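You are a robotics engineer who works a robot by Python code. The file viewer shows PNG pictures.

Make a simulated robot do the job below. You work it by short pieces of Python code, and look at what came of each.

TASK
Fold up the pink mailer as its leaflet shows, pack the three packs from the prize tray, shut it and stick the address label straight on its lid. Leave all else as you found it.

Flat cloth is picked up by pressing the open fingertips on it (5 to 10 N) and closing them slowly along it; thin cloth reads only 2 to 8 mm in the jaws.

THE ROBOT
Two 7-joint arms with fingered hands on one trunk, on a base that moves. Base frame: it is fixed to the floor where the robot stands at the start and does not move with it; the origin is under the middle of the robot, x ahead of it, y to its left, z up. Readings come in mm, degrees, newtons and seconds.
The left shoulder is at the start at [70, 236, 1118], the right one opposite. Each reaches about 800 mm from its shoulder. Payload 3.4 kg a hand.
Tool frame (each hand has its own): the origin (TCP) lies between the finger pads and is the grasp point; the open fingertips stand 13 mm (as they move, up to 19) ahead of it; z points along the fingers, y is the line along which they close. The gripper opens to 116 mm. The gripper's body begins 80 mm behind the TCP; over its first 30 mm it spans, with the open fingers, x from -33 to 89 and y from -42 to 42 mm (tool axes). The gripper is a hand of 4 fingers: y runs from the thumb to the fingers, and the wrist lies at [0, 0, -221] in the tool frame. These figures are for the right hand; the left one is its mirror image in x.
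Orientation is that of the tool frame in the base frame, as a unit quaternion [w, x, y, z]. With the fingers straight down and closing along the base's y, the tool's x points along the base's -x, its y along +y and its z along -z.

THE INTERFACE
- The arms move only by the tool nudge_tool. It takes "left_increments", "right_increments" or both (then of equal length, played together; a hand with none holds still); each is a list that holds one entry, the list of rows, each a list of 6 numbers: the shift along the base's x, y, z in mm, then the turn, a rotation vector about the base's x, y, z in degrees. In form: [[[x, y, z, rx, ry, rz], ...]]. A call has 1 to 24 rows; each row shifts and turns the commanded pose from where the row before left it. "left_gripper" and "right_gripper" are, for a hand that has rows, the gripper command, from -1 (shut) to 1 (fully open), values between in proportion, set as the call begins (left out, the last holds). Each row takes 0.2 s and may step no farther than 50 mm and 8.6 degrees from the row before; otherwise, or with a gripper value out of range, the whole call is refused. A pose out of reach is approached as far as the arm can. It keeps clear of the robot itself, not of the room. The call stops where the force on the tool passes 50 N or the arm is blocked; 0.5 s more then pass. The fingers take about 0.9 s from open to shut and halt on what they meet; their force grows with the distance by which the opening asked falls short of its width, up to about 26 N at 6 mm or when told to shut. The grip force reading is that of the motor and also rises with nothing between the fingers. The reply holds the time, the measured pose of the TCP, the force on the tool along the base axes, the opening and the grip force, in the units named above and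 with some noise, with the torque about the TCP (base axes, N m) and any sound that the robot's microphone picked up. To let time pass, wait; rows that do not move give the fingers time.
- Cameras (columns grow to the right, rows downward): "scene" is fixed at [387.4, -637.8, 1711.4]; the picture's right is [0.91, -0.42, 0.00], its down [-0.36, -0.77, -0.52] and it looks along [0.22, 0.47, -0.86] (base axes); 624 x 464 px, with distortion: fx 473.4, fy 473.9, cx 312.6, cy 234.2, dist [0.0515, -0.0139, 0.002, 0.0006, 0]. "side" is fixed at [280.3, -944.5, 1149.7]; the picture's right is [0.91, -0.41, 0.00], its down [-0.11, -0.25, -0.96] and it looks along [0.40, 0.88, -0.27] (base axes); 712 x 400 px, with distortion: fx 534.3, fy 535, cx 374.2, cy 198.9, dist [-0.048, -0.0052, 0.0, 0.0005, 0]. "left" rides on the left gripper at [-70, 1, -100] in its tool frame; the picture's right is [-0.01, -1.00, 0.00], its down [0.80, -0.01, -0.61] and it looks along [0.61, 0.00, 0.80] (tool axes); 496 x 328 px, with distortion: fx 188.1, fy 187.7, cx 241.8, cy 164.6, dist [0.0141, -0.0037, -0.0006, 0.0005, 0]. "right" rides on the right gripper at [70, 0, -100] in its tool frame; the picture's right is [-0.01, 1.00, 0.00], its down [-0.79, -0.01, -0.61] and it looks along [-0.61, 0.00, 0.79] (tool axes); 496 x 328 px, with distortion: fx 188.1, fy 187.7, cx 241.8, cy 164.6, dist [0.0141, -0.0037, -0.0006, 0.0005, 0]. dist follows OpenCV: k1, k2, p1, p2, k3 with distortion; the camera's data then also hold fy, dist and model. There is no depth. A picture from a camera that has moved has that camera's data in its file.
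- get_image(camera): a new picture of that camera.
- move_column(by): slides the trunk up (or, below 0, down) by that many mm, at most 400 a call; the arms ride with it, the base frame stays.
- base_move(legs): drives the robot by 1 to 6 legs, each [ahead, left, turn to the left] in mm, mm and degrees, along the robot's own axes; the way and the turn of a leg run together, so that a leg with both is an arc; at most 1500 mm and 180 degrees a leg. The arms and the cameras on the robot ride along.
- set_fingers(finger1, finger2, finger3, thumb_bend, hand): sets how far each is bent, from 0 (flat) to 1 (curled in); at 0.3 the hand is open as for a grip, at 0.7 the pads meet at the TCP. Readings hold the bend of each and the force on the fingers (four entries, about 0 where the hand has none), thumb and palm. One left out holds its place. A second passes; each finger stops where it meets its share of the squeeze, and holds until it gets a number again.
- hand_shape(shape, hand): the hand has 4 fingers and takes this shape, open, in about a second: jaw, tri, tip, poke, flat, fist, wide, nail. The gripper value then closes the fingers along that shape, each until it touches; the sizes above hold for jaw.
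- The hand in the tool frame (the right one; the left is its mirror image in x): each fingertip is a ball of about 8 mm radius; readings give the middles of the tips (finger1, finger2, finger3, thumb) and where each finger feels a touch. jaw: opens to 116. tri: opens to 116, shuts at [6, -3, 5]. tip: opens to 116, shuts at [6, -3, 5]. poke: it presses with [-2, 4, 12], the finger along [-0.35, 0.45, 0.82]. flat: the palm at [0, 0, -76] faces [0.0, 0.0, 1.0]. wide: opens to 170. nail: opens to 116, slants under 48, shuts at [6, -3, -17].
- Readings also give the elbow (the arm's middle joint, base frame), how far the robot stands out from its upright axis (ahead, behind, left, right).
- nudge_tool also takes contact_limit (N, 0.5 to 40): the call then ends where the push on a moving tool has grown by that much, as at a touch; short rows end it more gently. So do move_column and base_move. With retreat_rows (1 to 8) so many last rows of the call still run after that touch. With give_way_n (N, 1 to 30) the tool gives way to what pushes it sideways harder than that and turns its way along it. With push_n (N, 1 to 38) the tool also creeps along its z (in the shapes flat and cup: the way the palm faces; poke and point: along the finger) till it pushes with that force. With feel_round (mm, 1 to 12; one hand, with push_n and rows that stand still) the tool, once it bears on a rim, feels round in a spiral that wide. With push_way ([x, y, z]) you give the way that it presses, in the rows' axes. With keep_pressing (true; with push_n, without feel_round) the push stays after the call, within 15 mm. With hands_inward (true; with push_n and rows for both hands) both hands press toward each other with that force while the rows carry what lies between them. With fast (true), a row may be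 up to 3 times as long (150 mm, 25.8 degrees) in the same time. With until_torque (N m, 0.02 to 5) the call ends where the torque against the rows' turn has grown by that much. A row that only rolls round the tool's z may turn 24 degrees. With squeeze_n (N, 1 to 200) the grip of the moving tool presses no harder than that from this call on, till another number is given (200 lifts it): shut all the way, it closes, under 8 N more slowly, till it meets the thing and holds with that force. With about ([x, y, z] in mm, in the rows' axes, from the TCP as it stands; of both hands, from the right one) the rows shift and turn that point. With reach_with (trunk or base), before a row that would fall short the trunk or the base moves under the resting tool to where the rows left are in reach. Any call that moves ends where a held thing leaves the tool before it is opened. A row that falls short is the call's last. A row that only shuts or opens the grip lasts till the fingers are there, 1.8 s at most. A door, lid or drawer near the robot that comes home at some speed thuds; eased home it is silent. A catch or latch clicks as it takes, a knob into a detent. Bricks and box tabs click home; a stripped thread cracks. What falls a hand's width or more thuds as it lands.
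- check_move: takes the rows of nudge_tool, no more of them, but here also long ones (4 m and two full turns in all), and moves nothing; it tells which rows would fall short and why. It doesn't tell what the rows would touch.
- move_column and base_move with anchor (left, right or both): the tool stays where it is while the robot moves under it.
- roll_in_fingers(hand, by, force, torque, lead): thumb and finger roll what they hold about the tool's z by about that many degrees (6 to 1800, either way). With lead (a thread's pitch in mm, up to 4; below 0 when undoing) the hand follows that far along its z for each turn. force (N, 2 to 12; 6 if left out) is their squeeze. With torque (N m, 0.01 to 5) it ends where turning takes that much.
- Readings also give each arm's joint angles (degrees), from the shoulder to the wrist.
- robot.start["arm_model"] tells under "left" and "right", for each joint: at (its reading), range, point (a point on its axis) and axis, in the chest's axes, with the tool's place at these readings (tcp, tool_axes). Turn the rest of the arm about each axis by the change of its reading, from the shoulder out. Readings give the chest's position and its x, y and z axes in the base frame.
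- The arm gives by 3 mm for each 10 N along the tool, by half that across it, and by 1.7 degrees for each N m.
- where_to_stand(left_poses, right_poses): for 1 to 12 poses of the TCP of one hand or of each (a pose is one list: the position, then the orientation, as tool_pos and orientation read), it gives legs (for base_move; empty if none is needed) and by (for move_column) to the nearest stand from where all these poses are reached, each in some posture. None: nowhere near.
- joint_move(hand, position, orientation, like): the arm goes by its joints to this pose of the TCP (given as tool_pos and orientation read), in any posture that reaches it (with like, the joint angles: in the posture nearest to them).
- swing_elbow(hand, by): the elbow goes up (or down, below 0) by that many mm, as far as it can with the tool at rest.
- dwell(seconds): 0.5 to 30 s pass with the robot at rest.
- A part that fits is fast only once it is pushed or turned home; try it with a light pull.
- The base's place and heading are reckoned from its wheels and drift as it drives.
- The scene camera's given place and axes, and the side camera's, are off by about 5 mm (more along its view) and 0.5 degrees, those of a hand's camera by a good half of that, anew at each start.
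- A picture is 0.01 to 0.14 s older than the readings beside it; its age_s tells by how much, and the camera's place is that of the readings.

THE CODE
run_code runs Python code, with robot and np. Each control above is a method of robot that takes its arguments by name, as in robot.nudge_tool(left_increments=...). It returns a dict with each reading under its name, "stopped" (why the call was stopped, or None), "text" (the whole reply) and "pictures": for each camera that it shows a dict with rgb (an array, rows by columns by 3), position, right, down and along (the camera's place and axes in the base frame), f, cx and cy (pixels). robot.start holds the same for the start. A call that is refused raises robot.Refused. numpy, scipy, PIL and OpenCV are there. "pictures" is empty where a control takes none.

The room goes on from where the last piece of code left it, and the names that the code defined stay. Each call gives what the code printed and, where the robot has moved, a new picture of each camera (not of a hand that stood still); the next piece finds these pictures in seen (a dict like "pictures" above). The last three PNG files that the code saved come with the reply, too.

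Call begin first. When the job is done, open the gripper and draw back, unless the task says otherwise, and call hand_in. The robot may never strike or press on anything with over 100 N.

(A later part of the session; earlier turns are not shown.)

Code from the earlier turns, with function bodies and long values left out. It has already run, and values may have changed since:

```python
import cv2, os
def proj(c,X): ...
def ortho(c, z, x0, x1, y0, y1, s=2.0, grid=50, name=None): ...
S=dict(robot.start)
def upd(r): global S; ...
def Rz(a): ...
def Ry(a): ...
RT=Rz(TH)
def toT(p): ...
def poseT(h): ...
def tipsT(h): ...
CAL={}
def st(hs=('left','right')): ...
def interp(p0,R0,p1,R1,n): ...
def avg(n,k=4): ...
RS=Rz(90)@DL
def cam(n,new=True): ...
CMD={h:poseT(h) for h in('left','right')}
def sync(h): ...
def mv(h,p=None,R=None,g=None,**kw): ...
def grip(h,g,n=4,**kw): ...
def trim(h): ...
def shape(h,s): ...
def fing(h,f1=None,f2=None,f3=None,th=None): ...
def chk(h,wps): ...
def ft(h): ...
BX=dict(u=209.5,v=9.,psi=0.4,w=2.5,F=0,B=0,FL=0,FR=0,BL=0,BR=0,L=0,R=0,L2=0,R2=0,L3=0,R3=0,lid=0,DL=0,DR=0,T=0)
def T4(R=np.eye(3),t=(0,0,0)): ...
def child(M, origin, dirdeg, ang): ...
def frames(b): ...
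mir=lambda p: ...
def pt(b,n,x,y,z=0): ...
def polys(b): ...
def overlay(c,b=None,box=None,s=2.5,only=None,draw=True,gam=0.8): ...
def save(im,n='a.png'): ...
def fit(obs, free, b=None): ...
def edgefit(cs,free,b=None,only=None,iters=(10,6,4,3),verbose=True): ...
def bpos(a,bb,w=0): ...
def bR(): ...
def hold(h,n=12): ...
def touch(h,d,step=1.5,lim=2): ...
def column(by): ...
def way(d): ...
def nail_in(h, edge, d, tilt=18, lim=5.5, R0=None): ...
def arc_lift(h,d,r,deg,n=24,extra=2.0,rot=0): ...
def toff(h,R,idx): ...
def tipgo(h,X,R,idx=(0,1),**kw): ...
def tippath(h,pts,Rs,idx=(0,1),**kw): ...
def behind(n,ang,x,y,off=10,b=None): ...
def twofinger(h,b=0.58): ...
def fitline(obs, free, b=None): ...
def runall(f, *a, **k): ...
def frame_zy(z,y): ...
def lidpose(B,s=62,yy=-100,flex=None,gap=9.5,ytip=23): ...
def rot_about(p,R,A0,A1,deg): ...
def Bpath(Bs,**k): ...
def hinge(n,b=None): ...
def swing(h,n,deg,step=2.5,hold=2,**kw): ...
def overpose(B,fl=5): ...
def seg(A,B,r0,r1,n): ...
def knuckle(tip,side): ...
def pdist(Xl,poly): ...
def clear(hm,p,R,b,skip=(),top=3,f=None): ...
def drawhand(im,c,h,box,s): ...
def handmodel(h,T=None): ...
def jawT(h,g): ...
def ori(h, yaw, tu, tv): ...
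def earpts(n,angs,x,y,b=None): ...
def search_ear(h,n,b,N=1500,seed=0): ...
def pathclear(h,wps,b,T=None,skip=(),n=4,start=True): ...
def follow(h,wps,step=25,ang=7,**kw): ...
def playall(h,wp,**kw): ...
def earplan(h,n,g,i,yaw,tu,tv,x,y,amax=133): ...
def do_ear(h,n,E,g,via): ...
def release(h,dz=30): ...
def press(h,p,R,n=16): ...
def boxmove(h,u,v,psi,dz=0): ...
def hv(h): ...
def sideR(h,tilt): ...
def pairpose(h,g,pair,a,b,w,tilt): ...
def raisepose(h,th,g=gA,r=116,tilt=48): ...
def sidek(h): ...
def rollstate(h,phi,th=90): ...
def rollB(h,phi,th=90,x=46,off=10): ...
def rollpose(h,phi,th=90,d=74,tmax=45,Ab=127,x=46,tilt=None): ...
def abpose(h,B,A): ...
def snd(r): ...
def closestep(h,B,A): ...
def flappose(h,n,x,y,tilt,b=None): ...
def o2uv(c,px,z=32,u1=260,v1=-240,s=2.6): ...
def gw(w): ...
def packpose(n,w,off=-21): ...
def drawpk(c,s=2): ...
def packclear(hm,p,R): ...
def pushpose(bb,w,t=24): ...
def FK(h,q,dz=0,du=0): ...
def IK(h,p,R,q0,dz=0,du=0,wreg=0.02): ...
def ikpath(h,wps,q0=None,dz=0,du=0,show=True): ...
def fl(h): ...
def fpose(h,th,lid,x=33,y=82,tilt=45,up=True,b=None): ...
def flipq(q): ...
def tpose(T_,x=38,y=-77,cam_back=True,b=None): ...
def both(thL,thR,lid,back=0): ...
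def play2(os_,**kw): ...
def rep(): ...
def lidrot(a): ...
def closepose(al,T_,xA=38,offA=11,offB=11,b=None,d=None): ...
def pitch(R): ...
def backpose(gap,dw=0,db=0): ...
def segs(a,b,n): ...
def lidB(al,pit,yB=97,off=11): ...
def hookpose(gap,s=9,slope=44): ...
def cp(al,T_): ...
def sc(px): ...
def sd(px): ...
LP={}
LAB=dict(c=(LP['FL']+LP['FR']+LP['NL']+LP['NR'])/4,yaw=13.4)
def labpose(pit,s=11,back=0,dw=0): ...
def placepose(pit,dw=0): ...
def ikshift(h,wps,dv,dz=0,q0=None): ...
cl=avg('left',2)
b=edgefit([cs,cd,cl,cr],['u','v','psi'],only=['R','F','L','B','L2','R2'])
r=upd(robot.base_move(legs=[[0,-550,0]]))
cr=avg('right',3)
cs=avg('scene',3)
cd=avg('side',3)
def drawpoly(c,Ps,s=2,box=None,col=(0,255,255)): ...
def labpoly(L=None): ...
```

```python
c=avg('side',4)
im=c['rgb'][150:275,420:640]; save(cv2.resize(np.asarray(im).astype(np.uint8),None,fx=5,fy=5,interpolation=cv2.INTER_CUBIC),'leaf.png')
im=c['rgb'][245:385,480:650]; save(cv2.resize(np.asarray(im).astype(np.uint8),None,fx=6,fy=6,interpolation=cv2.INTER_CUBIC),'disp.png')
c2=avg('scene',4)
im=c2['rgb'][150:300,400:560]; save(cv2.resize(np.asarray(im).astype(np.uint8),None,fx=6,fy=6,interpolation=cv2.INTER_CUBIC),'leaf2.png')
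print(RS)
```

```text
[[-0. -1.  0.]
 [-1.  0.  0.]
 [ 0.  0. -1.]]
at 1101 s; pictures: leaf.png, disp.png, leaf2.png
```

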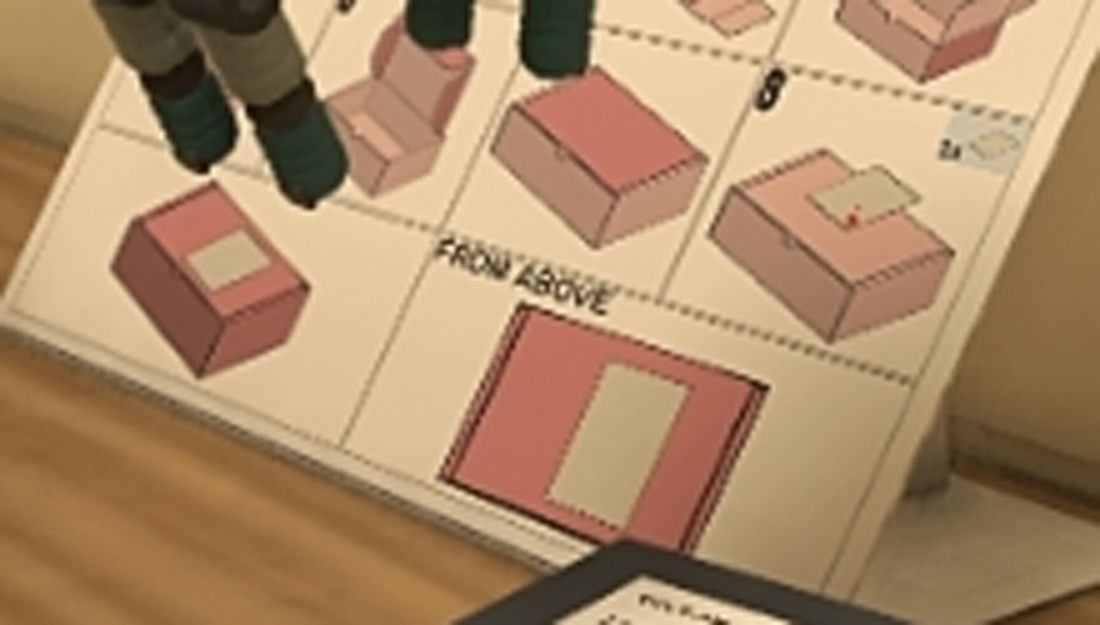

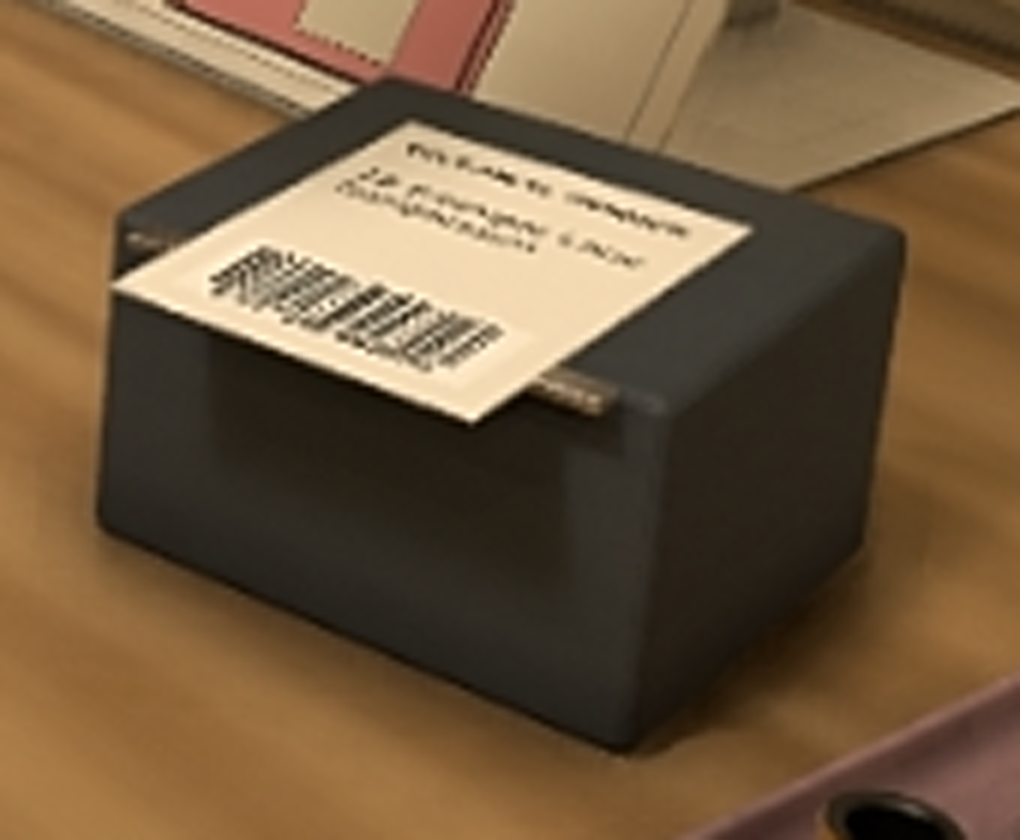

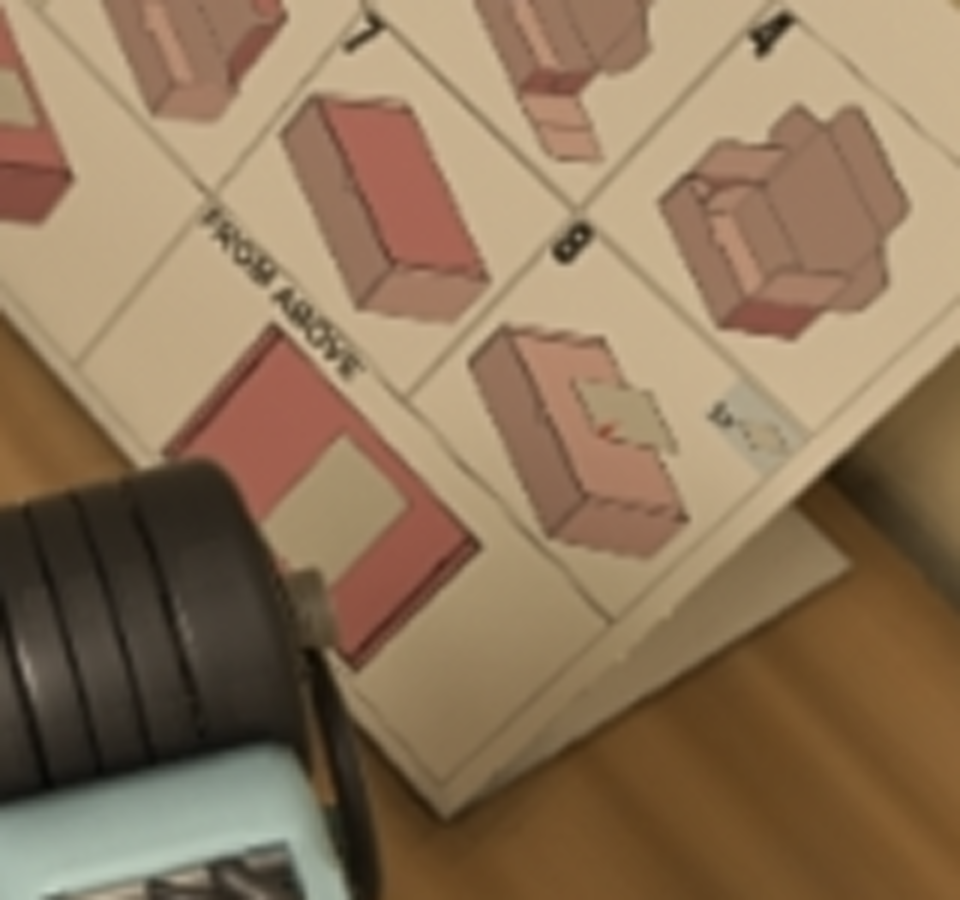

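```python
def dbox(P,c,R,half):
    q=np.abs((P-c)@R)-half
    return np.linalg.norm(np.maximum(q,0),axis=1)+np.minimum(q.max(1),0)
Rl=Rz(LAB['yaw'])
DISP=(np.array([271,-688.5,37.7]),Rl,np.array([54,59,38.]))
def clr_lab(p,R,g):
    sp,lab=handmodel('right',jawT('right',g)); P=p+sp[:,:3]@R.T; r=sp[:,3]; o={}
    o['disp']=(dbox(P,*DISP)-r)
    o['label']=(dbox(P,LAB['c'],Rl,np.array([57,38,.3]))-r)
    o['bar']=(dbox(P,np.array([211.5,-702.6,73]),Rl,np.array([3,51,3]))-r)
    o['table']=P[:,2]-r
    o['lip']=(dbox(P,np.array([265,-870,40]),np.eye(3),np.array([95,85,40]))-r)
    return {k:(round(float(v.min()),1),str(lab[v.argmin()])) for k,v in o.items()}
pit=11
wps=[(np.array([170,-700,215.]),Rz(10)@Ry(-35)@RS),labpose(pit+15,back=45,dw=70),labpose(pit,back=40),labpose(pit,back=20),labpose(pit)]
p0,R0=CMD['right']
for p,R in wps:
    for q,Q in interp(p0,R0,p,R,3): print(q.round(0),clr_lab(q,Q,-0.5))
    p0,R0=p,R
print(chk('right',wps))
```

```text
[ 185. -660.  218.] {'disp': (127.2, 'tip1'), 'label': (120.4, 'tip0'), 'bar': (125.2, 'tip0'), 'table': (196.7, 'tip0'), 'lip': (155.1, 'tip0')}
[ 178. -680.  216.] {'disp': (127.3, 'tip1'), 'label': (118.3, 'tip0'), 'bar': (123.6, 'tip1'), 'table': (193.2, 'tip0'), 'lip': (139.8, 'tip0')}
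[ 170. -700.  215.] {'disp': (128.8, 'tip1'), 'label': (116.6, 'tip1'), 'bar': (124.3, 'tip1'), 'table': (190.0, 'tip0'), 'lip': (126.6, 'tip0')}
[ 163. -706.  193.] {'disp': (110.4, 'tip1'), 'label': (94.7, 'tip1'), 'bar': (104.7, 'tip1'), 'table': (165.5, 'tip0'), 'lip': (103.2, 'tip0')}
[ 157. -712.  171.] {'disp': (94.8, 'tip1'), 'label': (74.8, 'tip1'), 'bar': (87.8, 'tip1'), 'table': (141.6, 'tip0'), 'lip': (81.4, 'tip0')}
[ 150. -717.  149.] {'disp': (83.2, 'tip1'), 'label': (58.1, 'tip1'), 'bar': (74.8, 'tip1'), 'table': (112.1, 'prox0'), 'lip': (61.9, 'tip0')}
[ 151. -717.  125.] {'disp': (69.0, 'tip1'), 'label': (39.7, 'tip1'), 'bar': (59.5, 'tip1'), 'table': (83.3, 'prox0'), 'lip': (48.4, 'tip0')}
[ 153. -717.  101.] {'disp': (60.8, 'tip0'), 'label': (28.9, 'tip0'), 'bar': (50.7, 'tip0'), 'table': (54.7, 'prox0'), 'lip': (43.5, 'tip0')}
[ 154. -716.   78.] {'disp': (53.1, 'tip3'), 'label': (24.9, 'tip3'), 'bar': (43.7, 'tip3'), 'table': (26.4, 'prox0'), 'lip': (43.5, 'tip0')}
[ 161. -715.   78.] {'disp': (47.0, 'tip3'), 'label': (20.3, 'tip3'), 'bar': (37.8, 'tip3'), 'table': (26.4, 'prox0'), 'lip': (43.1, 'dist0')}
[ 167. -713.   78.] {'disp': (41.0, 'tip3'), 'label': (16.6, 'tip3'), 'bar': (32.2, 'tip3'), 'table': (26.4, 'prox0'), 'lip': (42.7, 'dist0')}
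[ 174. -712.   78.] {'disp': (35.3, 'tip3'), 'label': (14.3, 'tip3'), 'bar': (26.9, 'tip3'), 'table': (26.4, 'prox0'), 'lip': (42.4, 'dist0')}
[ 180. -710.   78.] {'disp': (29.8, 'tip3'), 'label': (13.8, 'tip3'), 'bar': (22.1, 'tip3'), 'table': (26.4, 'prox0'), 'lip': (42.2, 'dist0')}
[ 187. -709.   78.] {'disp': (23.9, 'tip1'), 'label': (13.8, 'tip1'), 'bar': (18.2, 'tip3'), 'table': (26.4, 'prox0'), 'lip': (41.8, 'dist0')}
[ 193. -707.   78.] {'disp': (17.2, 'tip1'), 'label': (13.8, 'tip1'), 'bar': (13.6, 'tip1'), 'table': (26.4, 'prox0'), 'lip': (41.4, 'dist0')}
right hand would fall short: row 2, 3 (row 2: joint 4 at its end (1 is at the shoulder); short by 49.0 mm and 21.0 degrees; another posture of the arm reaches the last pose; with reach_with the robot looks for a place from which the rows are in reach)
right fingertips at the last pose, as now bent (base frame): [[658.0, -542.0, 840.0], [647.0, -505.0, 840.0], [660.0, -501.0, 913.0], [672.0, -537.0, 913.0]]
at 1101 s; pictures: scene, side
```

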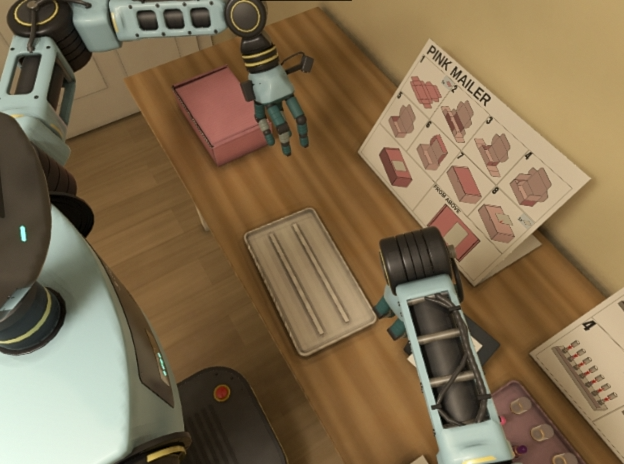

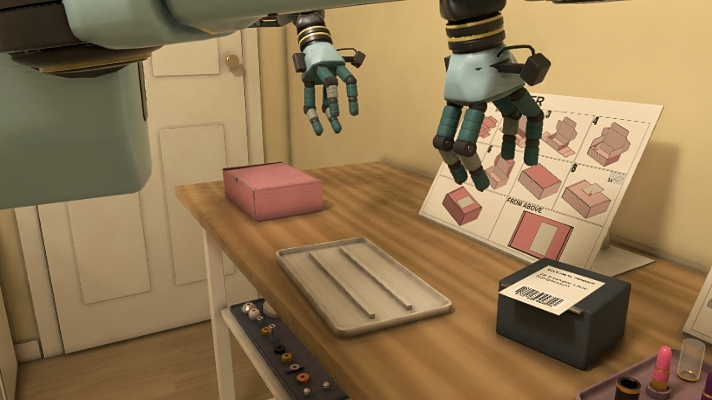

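```python
wps=[(np.array([190,-700,190.]),Rz(10)@Ry(-30)@RS),labpose(45,back=40,dw=45),labpose(28,back=42,dw=10),labpose(pit,back=40),labpose(pit,back=20),labpose(pit)]
p0,R0=CMD['right']
for p,R in wps:
    for q,Q in interp(p0,R0,p,R,2): print(q.round(0),clr_lab(q,Q,-0.5))
    p0,R0=p,R
print(chk('right',wps))
```

```text
[ 191. -670.  205.] {'disp': (112.9, 'tip1'), 'label': (106.6, 'tip0'), 'bar': (110.3, 'tip1'), 'table': (183.2, 'tip0'), 'lip': (138.0, 'tip0')}
[ 190. -700.  190.] {'disp': (99.8, 'tip1'), 'label': (90.2, 'tip1'), 'bar': (95.8, 'tip1'), 'table': (166.4, 'tip0'), 'lip': (105.7, 'tip0')}
[ 173. -708.  158.] {'disp': (80.0, 'tip1'), 'label': (61.1, 'tip1'), 'bar': (73.2, 'tip1'), 'table': (131.9, 'tip0'), 'lip': (74.0, 'tip0')}
[ 156. -716.  125.] {'disp': (68.5, 'tip3'), 'label': (45.3, 'tip0'), 'bar': (62.7, 'tip3'), 'table': (97.7, 'tip0'), 'lip': (50.5, 'tip0')}
[ 154. -716.  107.] {'disp': (59.2, 'tip2'), 'label': (36.3, 'tip1'), 'bar': (52.0, 'tip2'), 'table': (78.0, 'tip0'), 'lip': (44.6, 'tip0')}
[ 153. -717.   89.] {'disp': (52.7, 'tip2'), 'label': (27.9, 'tip2'), 'bar': (44.1, 'tip2'), 'table': (54.4, 'prox0'), 'lip': (44.0, 'tip0')}
[ 154. -716.   83.] {'disp': (52.8, 'tip2'), 'label': (26.3, 'tip3'), 'bar': (43.7, 'tip3'), 'table': (40.0, 'prox0'), 'lip': (43.6, 'tip0')}
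[ 154. -716.   78.] {'disp': (53.1, 'tip3'), 'label': (24.9, 'tip3'), 'bar': (43.7, 'tip3'), 'table': (26.4, 'prox0'), 'lip': (43.5, 'tip0')}
[ 164. -714.   78.] {'disp': (44.0, 'tip3'), 'label': (18.3, 'tip3'), 'bar': (35.0, 'tip3'), 'table': (26.4, 'prox0'), 'lip': (43.0, 'dist0')}
[ 174. -712.   78.] {'disp': (35.3, 'tip3'), 'label': (14.3, 'tip3'), 'bar': (26.9, 'tip3'), 'table': (26.4, 'prox0'), 'lip': (42.4, 'dist0')}
[ 184. -709.   78.] {'disp': (27.2, 'tip3'), 'label': (13.8, 'tip3'), 'bar': (20.1, 'tip3'), 'table': (26.4, 'prox0'), 'lip': (41.9, 'dist0')}
[ 193. -707.   78.] {'disp': (17.2, 'tip1'), 'label': (13.8, 'tip1'), 'bar': (13.6, 'tip1'), 'table': (26.4, 'prox0'), 'lip': (41.4, 'dist0')}
every row is in reach
right fingertips at the last pose, as now bent (base frame): [[658.0, -542.0, 840.0], [647.0, -505.0, 840.0], [660.0, -501.0, 913.0], [672.0, -537.0, 913.0]]
at 1101 s; pictures: scene, side
```

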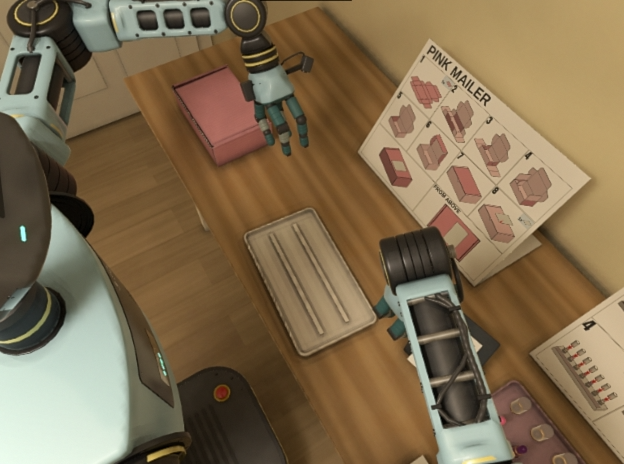

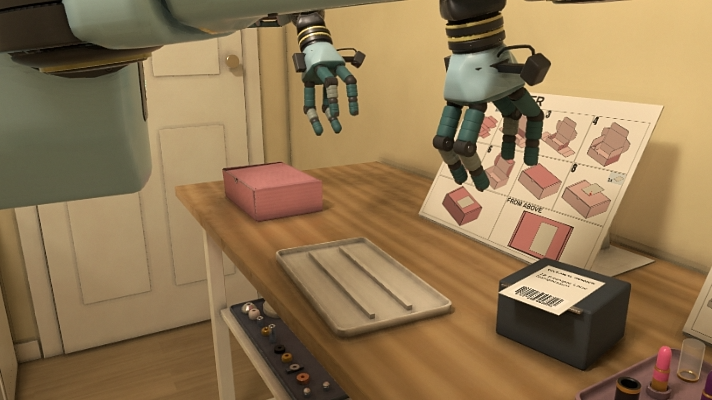

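```python
grip('right',-0.5,3)
follow('right',wps[:3],step=20,ang=6)
st()
c=avg('right',3); save(drawpoly(c,[labpoly()],s=2),'r.png')
```

```text
left p [ 178.4 -248.8  229.3] z [0.01, -0.5, -0.87] y [-0.01, 0.87, -0.5] F [-1.  -0.4  0.9] w 57.5 ff [0.0, 0.0, 0.1, 0.0, 0.0, 0.1] 
   q [102.0, 70.6, -98.8, 98.6, 121.0, -77.9, 115.8] elb [-109.1  -25.3  410.5]
right p [ 153.  -714.1   88.1] z [0.86, 0.21, -0.47] y [-0.46, -0.11, -0.88] F [ 0.4 -1.   0. ] w 28.2 ff [0.1, 0.1, 0.1, 0.1, 0.1, 0.0] 
   q [59.6, 77.1, -108.0, 136.7, -26.0, -51.1, -79.0] elb [ -143.5 -1006.4   339.5]
at 1106 s; pictures: scene, right, side, r.png
```

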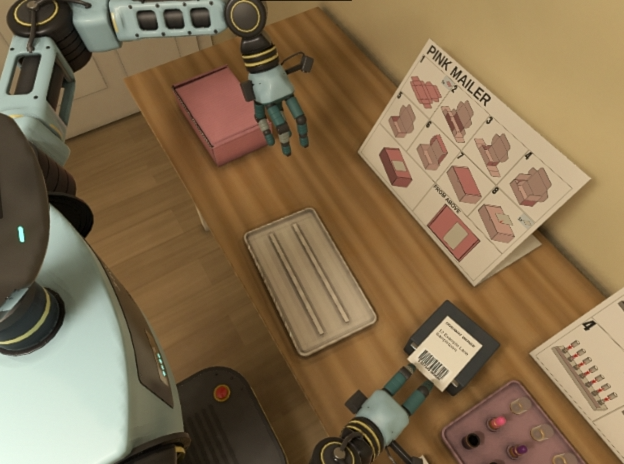

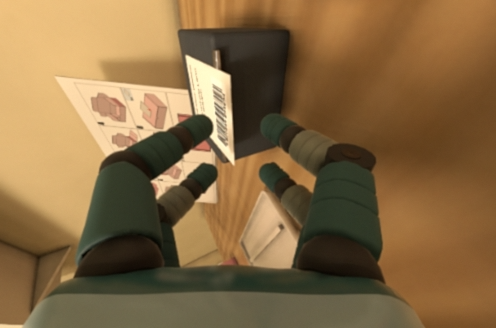

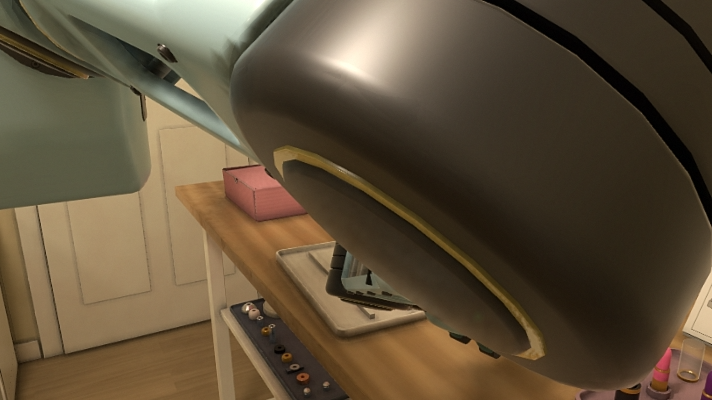

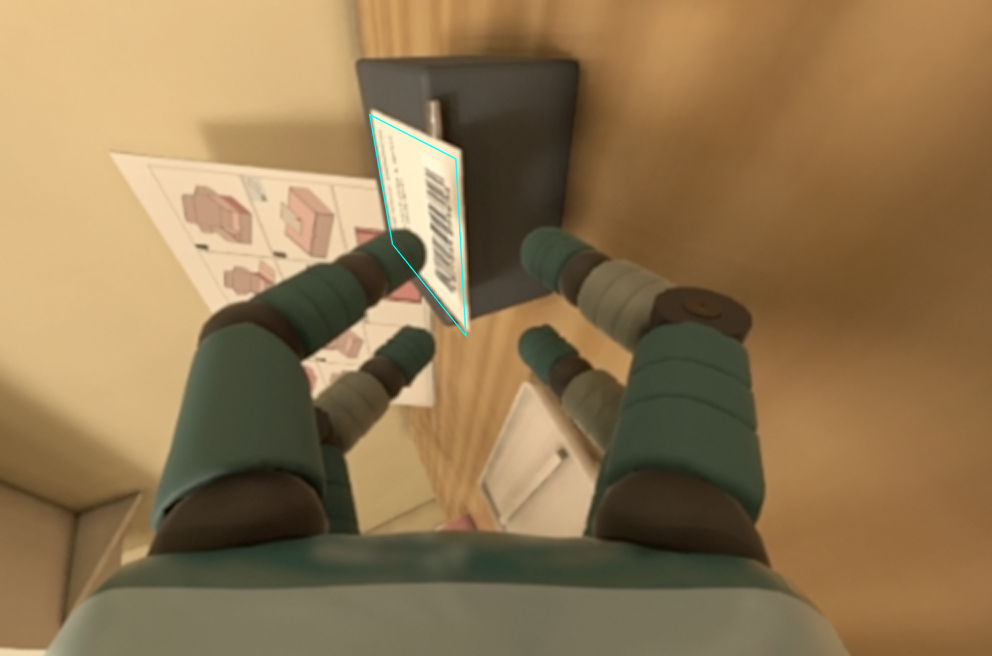

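```python
cs=cam('side'); print(cs['position'], [k for k in cs])
cl=avg('left',2)
camT=Rz(-5.5)@(np.array([280.3,-944.5,1149.7])-np.array([395,160,800])); print(camT, proj(cl,np.array([camT,camT-[0,0,300],camT-[0,0,700],camT-[0,0,1100]])))
save(cv2.resize(np.asarray(cl['rgb']).astype(np.uint8),None,fx=2,fy=2,interpolation=cv2.INTER_CUBIC),'l.png')
ikpath('right',wps[2:]);
```

```text
[ -220.7 -1085.7   346.3] ['position', 'right', 'down', 'along', 'f', 'cx', 'cy', 'fy', 'dist', 'model', 'age_s', 'rgb']
[ -220.  -1088.4   349.7] [[477.9 205.9]
 [384.  159.2]
 [313.6 124.2]
 [271.4 103. ]]
   [ 153. -717.   89.] [  60.   77. -108.  136.  -25.  -51.  -79.] err 0.0 elb [ -146. -1006.   339.]
   [ 154. -716.   78.] [  51.   70. -112.  125.  -59.  -61.  -57.] err 0.0 elb [-132. -994.  308.]
   [ 174. -712.   78.] [  53.   68. -110.  123.  -56.  -60.  -58.] err 0.0 elb [-122. -989.  305.]
   [ 193. -707.   78.] [  54.   66. -109.  120.  -53.  -58.  -58.] err 0.0 elb [-111. -983.  302.]
at 1106 s; pictures: l.png
```

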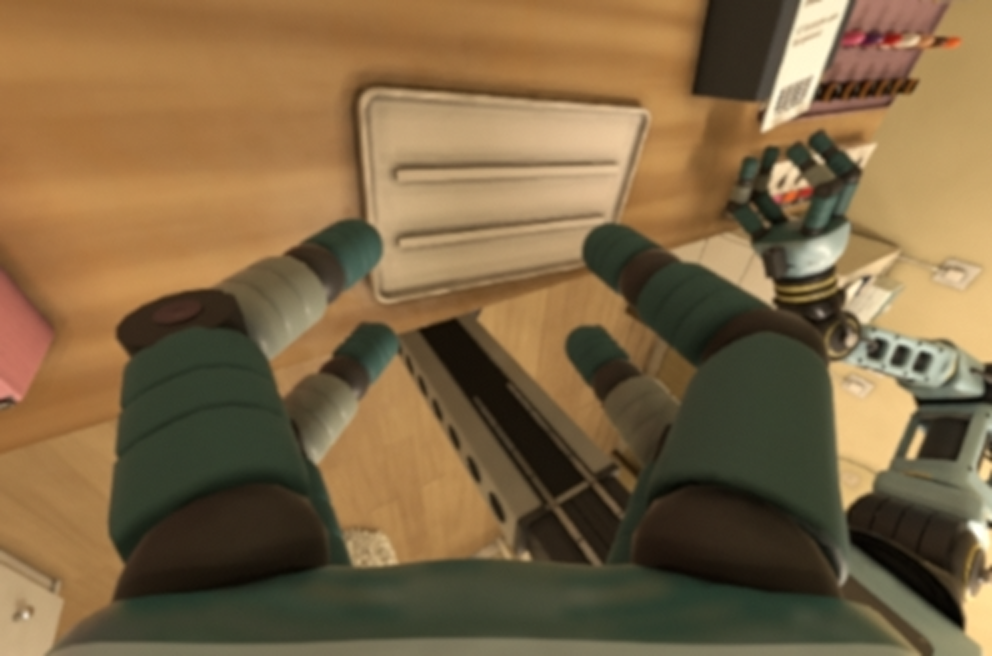

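```python
cA=c
follow('right',[wps[3]],step=20,ang=5)
mv('right',hold=2); st()
cB=avg('right',3)
save(drawpoly(cA,[labpoly()],s=6,box=(165,35,265,185)),'a.png')
save(drawpoly(cB,[labpoly()],s=6,box=(195,35,295,185)),'b.png')
print(proj(cA,labpoly()),proj(cB,labpoly()))
```

```text
left p [ 178.5 -248.8  229.2] z [0.01, -0.5, -0.87] y [-0.01, 0.87, -0.5] F [-0.1  0.  -0.6] w 57.5 ff [0.0, 0.0, 0.1, 0.0, 0.0, 0.1] 
   q [101.9, 70.6, -98.9, 98.7, 120.9, -77.7, 115.7] elb [-106.9  -22.1  412.8]
right p [ 153.9 -714.2   75.7] z [0.95, 0.23, -0.2] y [-0.19, -0.04, -0.98] F [0.6 0.6 0.3] w 28.2 ff [0.0, 0.0, 0.0, 0.0, 0.1, 0.0] 
   q [51.1, 69.9, -112.3, 125.8, -58.9, -61.5, -57.3] elb [-131.3 -995.4  306.9]
Traceback (most recent call last):
  File "code163", line 4, in <module>
    cB=avg('right',3)
  File "code14", line 3, in avg
    ims=[cam(n) for _ in range(k)]; c=dict(ims[-1]); c['rgb']=np.mean([i['rgb'] for i in ims],0).astype(np.uint8); return c
         ~~~^^^
  File "code20", line 5, in cam
    return adj(camT(PIC[n]),CX[n])
               ~~~~^^^^^^^^
TypeError: 'numpy.ndarray' object is not callable
at 1109 s; pictures: scene, right, side
```

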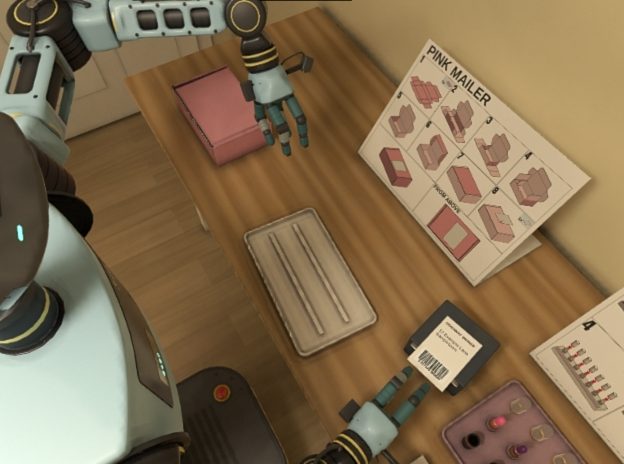

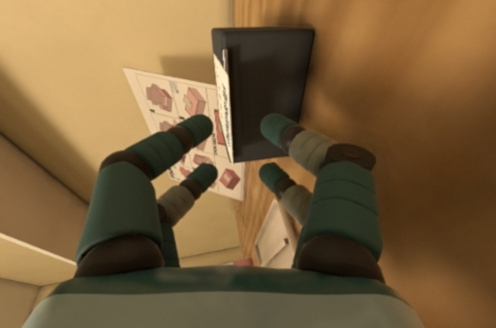

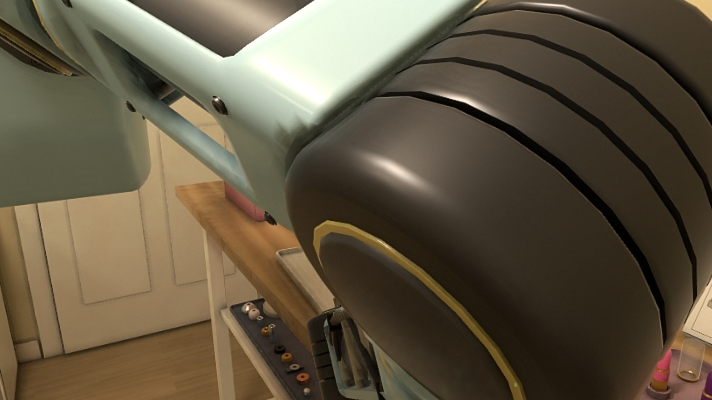

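```python
import linecache,re
def camT(c,name=None):
    d=dict(c)
    if name in CAL: d.update(CAL[name]); 
    d['position']=toT(d['position'])
    for k in ('right','down','along'): d[k]=np.array(d[k])@RT
    return d
cB=avg('right',3)
save(drawpoly(cA,[labpoly()],s=6,box=(165,35,265,185)),'a.png')
save(drawpoly(cB,[labpoly()],s=6,box=(185,35,285,185)),'b.png')
print(proj(cA,labpoly()),proj(cB,labpoly()))
print(proj(cB,tipsT('right')))
cS=avg('scene',3)
save(drawpoly(cS,[labpoly()],s=7,box=(385,295,505,425)),'c.png')
```

```text
[[195.7 121.6]
 [184.4  56.8]
 [227.4  78.9]
 [232.4 167.5]] [[219.9 118.1]
 [213.9  54. ]
 [228.   77.9]
 [233.3 168.6]]
[[278.1 127.1]
 [273.  173.9]
 [209.  174.5]
 [204.4 127. ]]
at 1109 s; pictures: a.png, b.png, c.png
```

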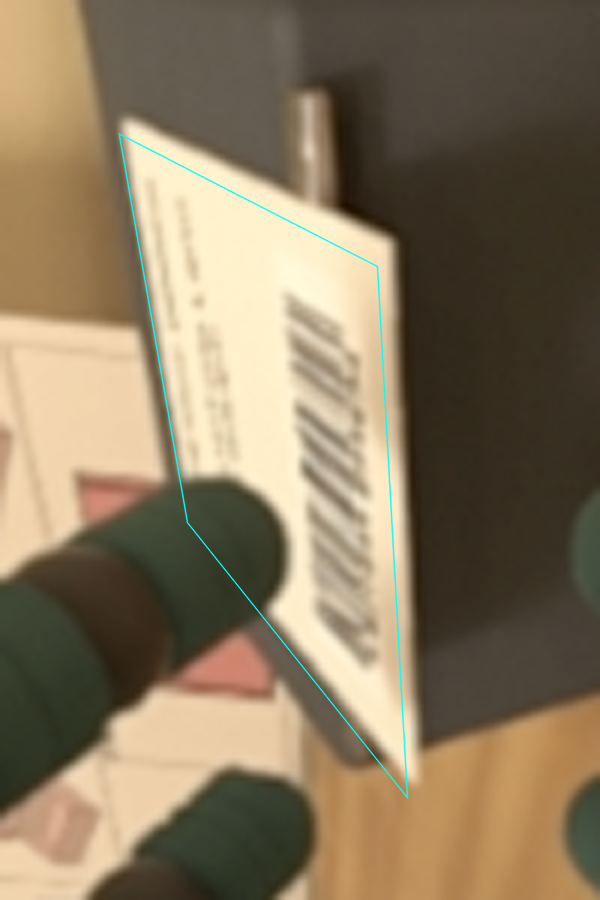

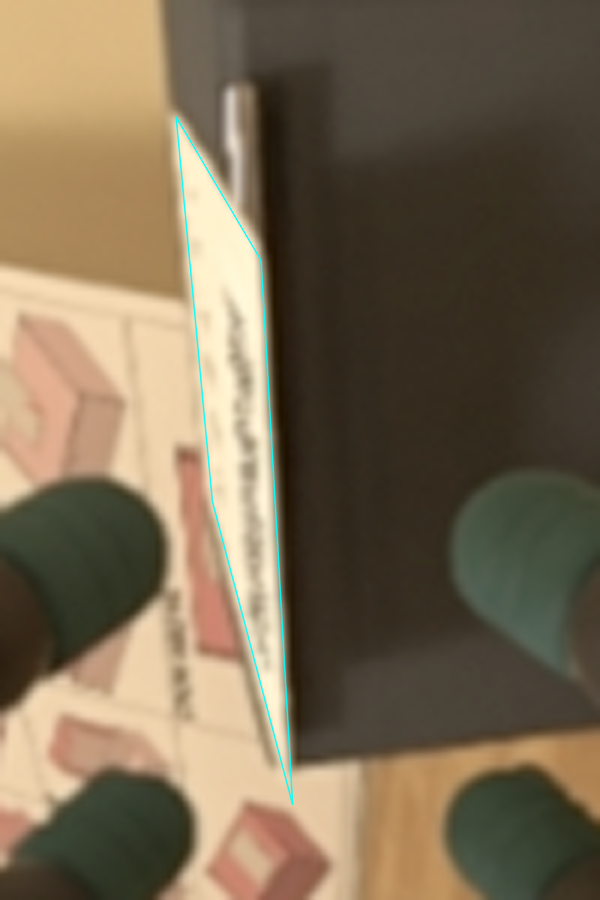

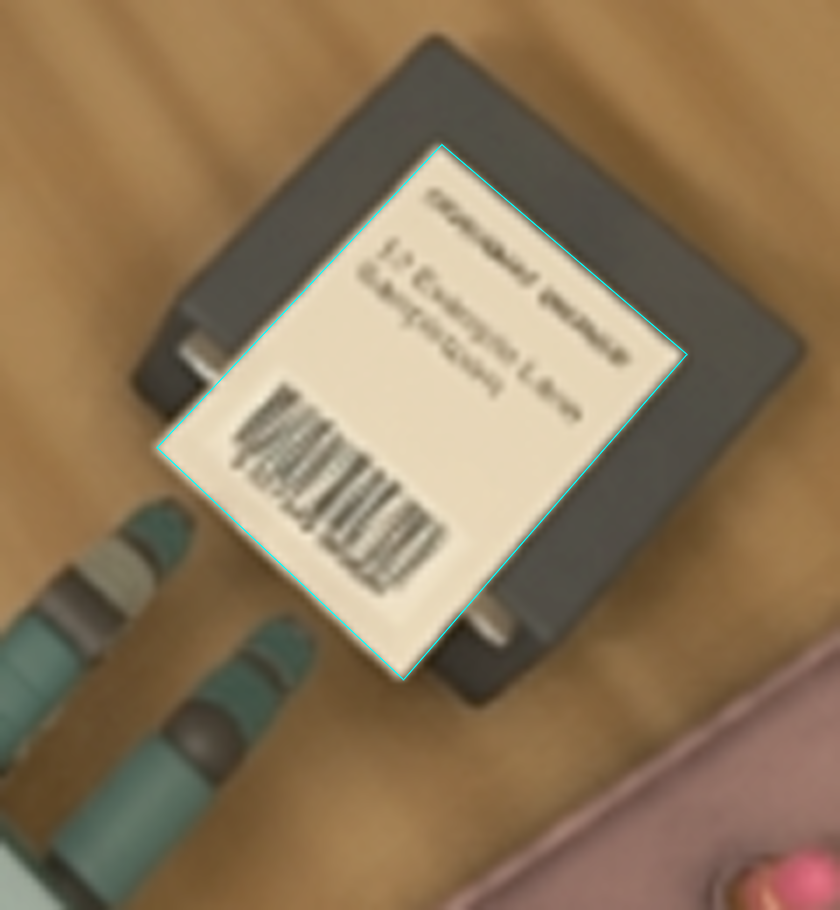

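```python
from scipy.optimize import least_squares
obs=[(cA,1,(185.25,53.75)),(cA,2,(230.4,74.25)),(cA,3,(234.4,165.75)),(cB,1,(213.4,52.6)),(cB,2,(228.3,72.6)),(cB,3,(233.4,166.6))]
def res_(x):
    P=labpoly({'c':x[:3],'yaw':x[3]}); return np.concatenate([proj(c_,P[i])-np.array(u_) for c_,i,u_ in obs])
o_=least_squares(res_,np.r_[LAB['c'],LAB['yaw']]); print(o_.x,o_.fun.round(1))
LAB0=dict(LAB)
LAB['c']=np.array([o_.x[0],o_.x[1],o_.x[2]]); LAB['yaw']=0.5*(o_.x[3]+13.4)
print(LAB, labpose(11)[0], poseT('right')[0]-CMD['right'][0])
mv('right',*labpose(11,back=20),step=10,hold=2); st()
cC=avg('right',3); save(drawpoly(cC,[labpoly()],s=5,box=(185,35,305,200)),'b.png')
```

```text
[ 240.9 -698.8   76.2   13.9] [-0.4  0.5 -1.2 -0.4 -0.3  0.3  0.8 -1.1  0.6  0.1  0.7  0.9]
{'c': array([ 240.9, -698.8,   76.2]), 'yaw': np.float64(13.628679787520962)} [ 191.4 -710.8   77.1] [-0.6  2.  -1.9]
left p [ 178.6 -248.8  229.2] z [0.01, -0.5, -0.87] y [-0.01, 0.87, -0.5] F [0.4 0.6 0.3] w 57.5 ff [0.1, 0.1, 0.1, 0.1, 0.0, 0.1] 
   q [101.9, 70.6, -98.9, 98.7, 120.9, -77.7, 115.7] elb [-106.9  -22.1  412.8]
right p [ 173.7 -712.6   76.3] z [0.95, 0.23, -0.2] y [-0.19, -0.04, -0.98] F [-0.3  0.2  0. ] w 28.2 ff [0.1, 0.1, 0.1, 0.0, 0.1, 0.0] 
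   q [52.3, 68.4, -110.7, 123.6, -56.5, -59.5, -57.3] elb [-123.8 -991.5  308.3]
at 1109 s; pictures: scene, right, side, b.png
```

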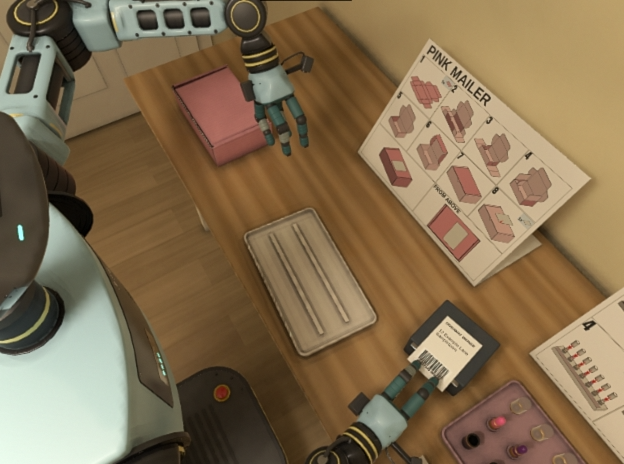

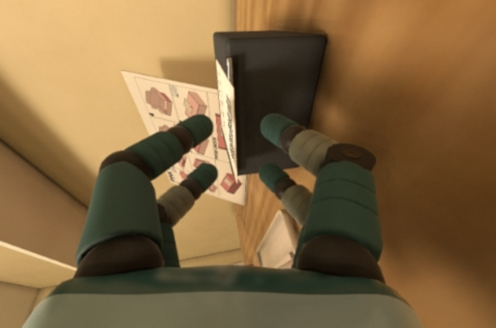

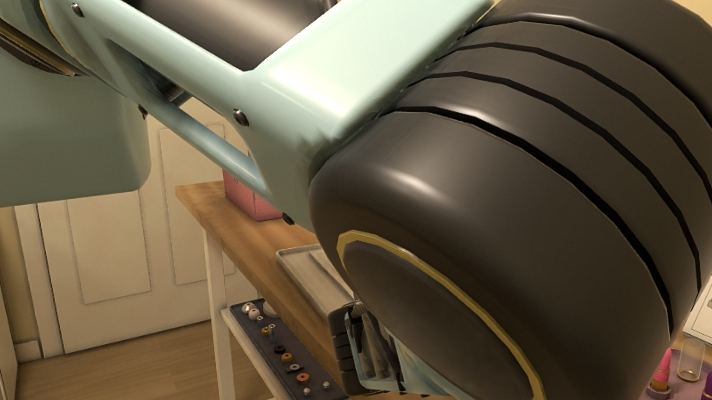

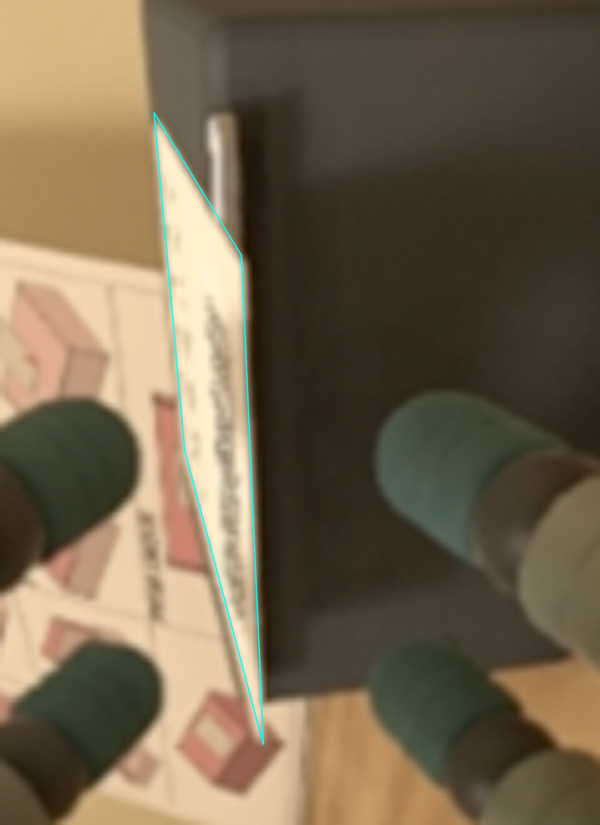

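```python
p,R=labpose(11,s=10.5)
e=poseT('right')[0]-CMD['right'][0]; print(e)
r=mv('right',p-e*np.array([1,1,1]),R,step=5,hold=2,contact_limit=4); print(r['stopped'])
grip('right',gw(9),4)
st(); print(tipsT('right').round(1), tipsT('right').mean(0), p+5*R[:,2])
cC=avg('right',3); save(drawpoly(cC,[labpoly()],s=5,box=(185,35,305,215)),'b.png')
```

```text
[ 1.7  2.9 -0.8]
None
left p [ 178.6 -248.7  229.2] z [0.01, -0.5, -0.87] y [-0.01, 0.87, -0.5] F [ 0.3 -0.5  0.4] w 57.5 ff [0.0, 0.0, 0.0, 0.1, 0.1, 0.0] 
   q [101.9, 70.6, -98.9, 98.7, 120.9, -77.7, 115.7] elb [-106.9  -22.1  412.8]
right p [ 190.  -711.9   77.3] z [0.95, 0.23, -0.2] y [-0.19, -0.04, -0.98] F [-0.3 -0.5  0.3] w 8.5 ff [0.0, 0.1, 0.0, 0.1, 0.0, 0.1] 
   q [53.3, 67.3, -109.3, 121.3, -54.8, -57.6, -57.2] elb [-116.7 -986.8  306.3]
[[ 197.1 -730.4   63.1]
 [ 187.8 -693.2   62.8]
 [ 193.3 -691.4   87.7]
 [ 202.1 -728.7   89. ]] [ 195.1 -710.9   75.7] [ 195.7 -709.8   76.2]
at 1112 s; pictures: scene, right, side, b.png
```

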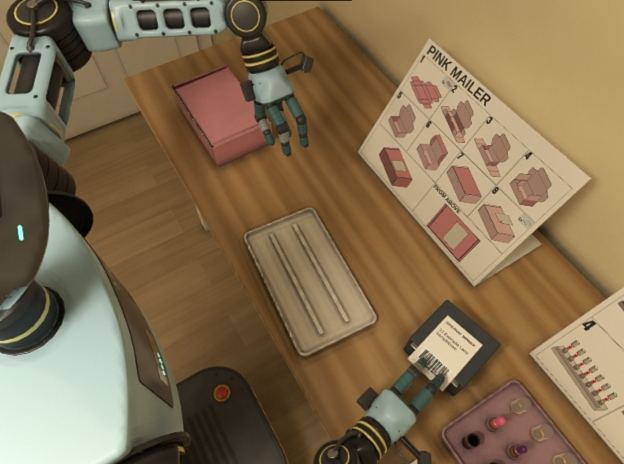

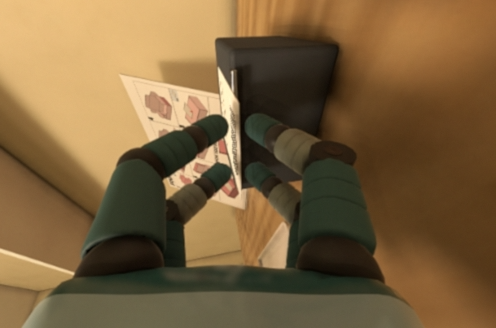

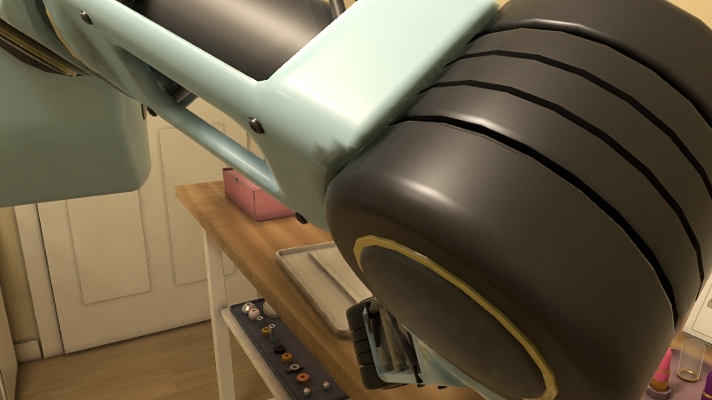

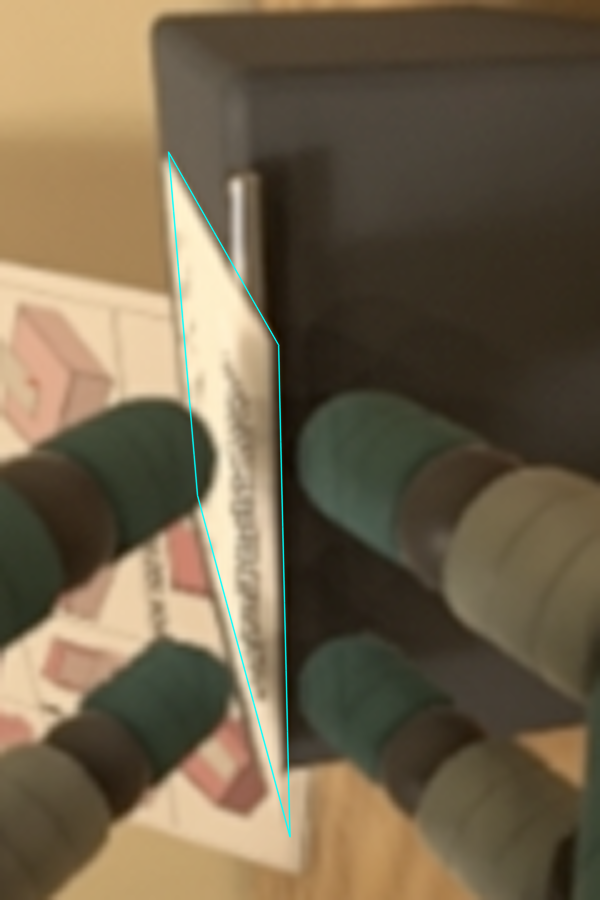

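```python
r=grip('right',-1,5,squeeze_n=14); print(r['stopped']); print(r['text'][-900:])
st(); print(tipsT('right').round(1))
cC=avg('right',3); save(drawpoly(cC,[labpoly()],s=5,box=(185,35,305,215)),'b.png')
```

```text
None
 0.629, -0.449, 0.367]
right_ft_force: [-0.2, 0.8, 0.0]
right_mean force: [-0.06, 0.12, 0.12]
right_torque: [0.02, 0.01, 0.01]
right_gripper_width: 0.1
right_grasp_force: 13.5
right_shape: jaw
right_bend: [0.71, 0.71, 0.71, 0.72]
right_finger forces: [12.0, 11.8, 12.3, 0.0, 12.0, 0.0]
right_fingertips: [[18.2, 5.9, 4.2], [-18.3, 6.0, 3.8], [-19.4, -5.9, 3.4], [19.0, -5.1, 2.3]]
right_touch: [[19.1, 0.4, 2.5], [-19.2, 1.1, 3.0], [-19.1, 0.1, 5.4], [19.1, -0.2, 3.6]]
right_joint angles: [53.2, 67.2, -109.3, 121.3, -54.9, -57.6, -57.1]
right_elbow: [373.4, -833.4, 1106.3]
right joints allow a turn about the tool's z of: [240.0, -120.0]
trunk travel left (down, up): [-697.0, 243.0]
robot x, y, heading: [158.5, -376.8, 5.8]
stands out: [566.0, 263.0, 549.0, 547.0]
chest position: [158.1, -376.5, 1192.9]
chest axes: [[0.9945, 0.1049, -0.0021], [-0.1049, 0.9945, -0.0003], [0.0021, 0.0005, 1.0]]
left p [ 178.5 -248.7  229.2] z [0.01, -0.5, -0.87] y [-0.01, 0.87, -0.5] F [-0.8  0.7 -0.1] w 57.5 ff [0.0, 0.1, 0.0, 0.0, 0.1, 0.0] 
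   q [101.9, 70.6, -98.9, 98.7, 120.9, -77.7, 115.7] elb [-106.9  -22.1  412.8]
right p [ 190.  -711.8   77.4] z [0.95, 0.23, -0.2] y [-0.19, -0.04, -0.98] F [-0.1  0.8  0. ] w 0.1 ff [12.0, 11.8, 12.3, 0.0, 12.0, 0.0] 
   q [53.2, 67.2, -109.3, 121.3, -54.9, -57.6, -57.1] elb [-116.7 -986.8  306.3]
[[ 197.1 -728.8   70.7]
 [ 188.1 -693.4   70.8]
 [ 189.8 -691.9   82.6]
 [ 197.6 -729.5   81.9]]
at 1114 s; pictures: scene, right, side, b.png
```

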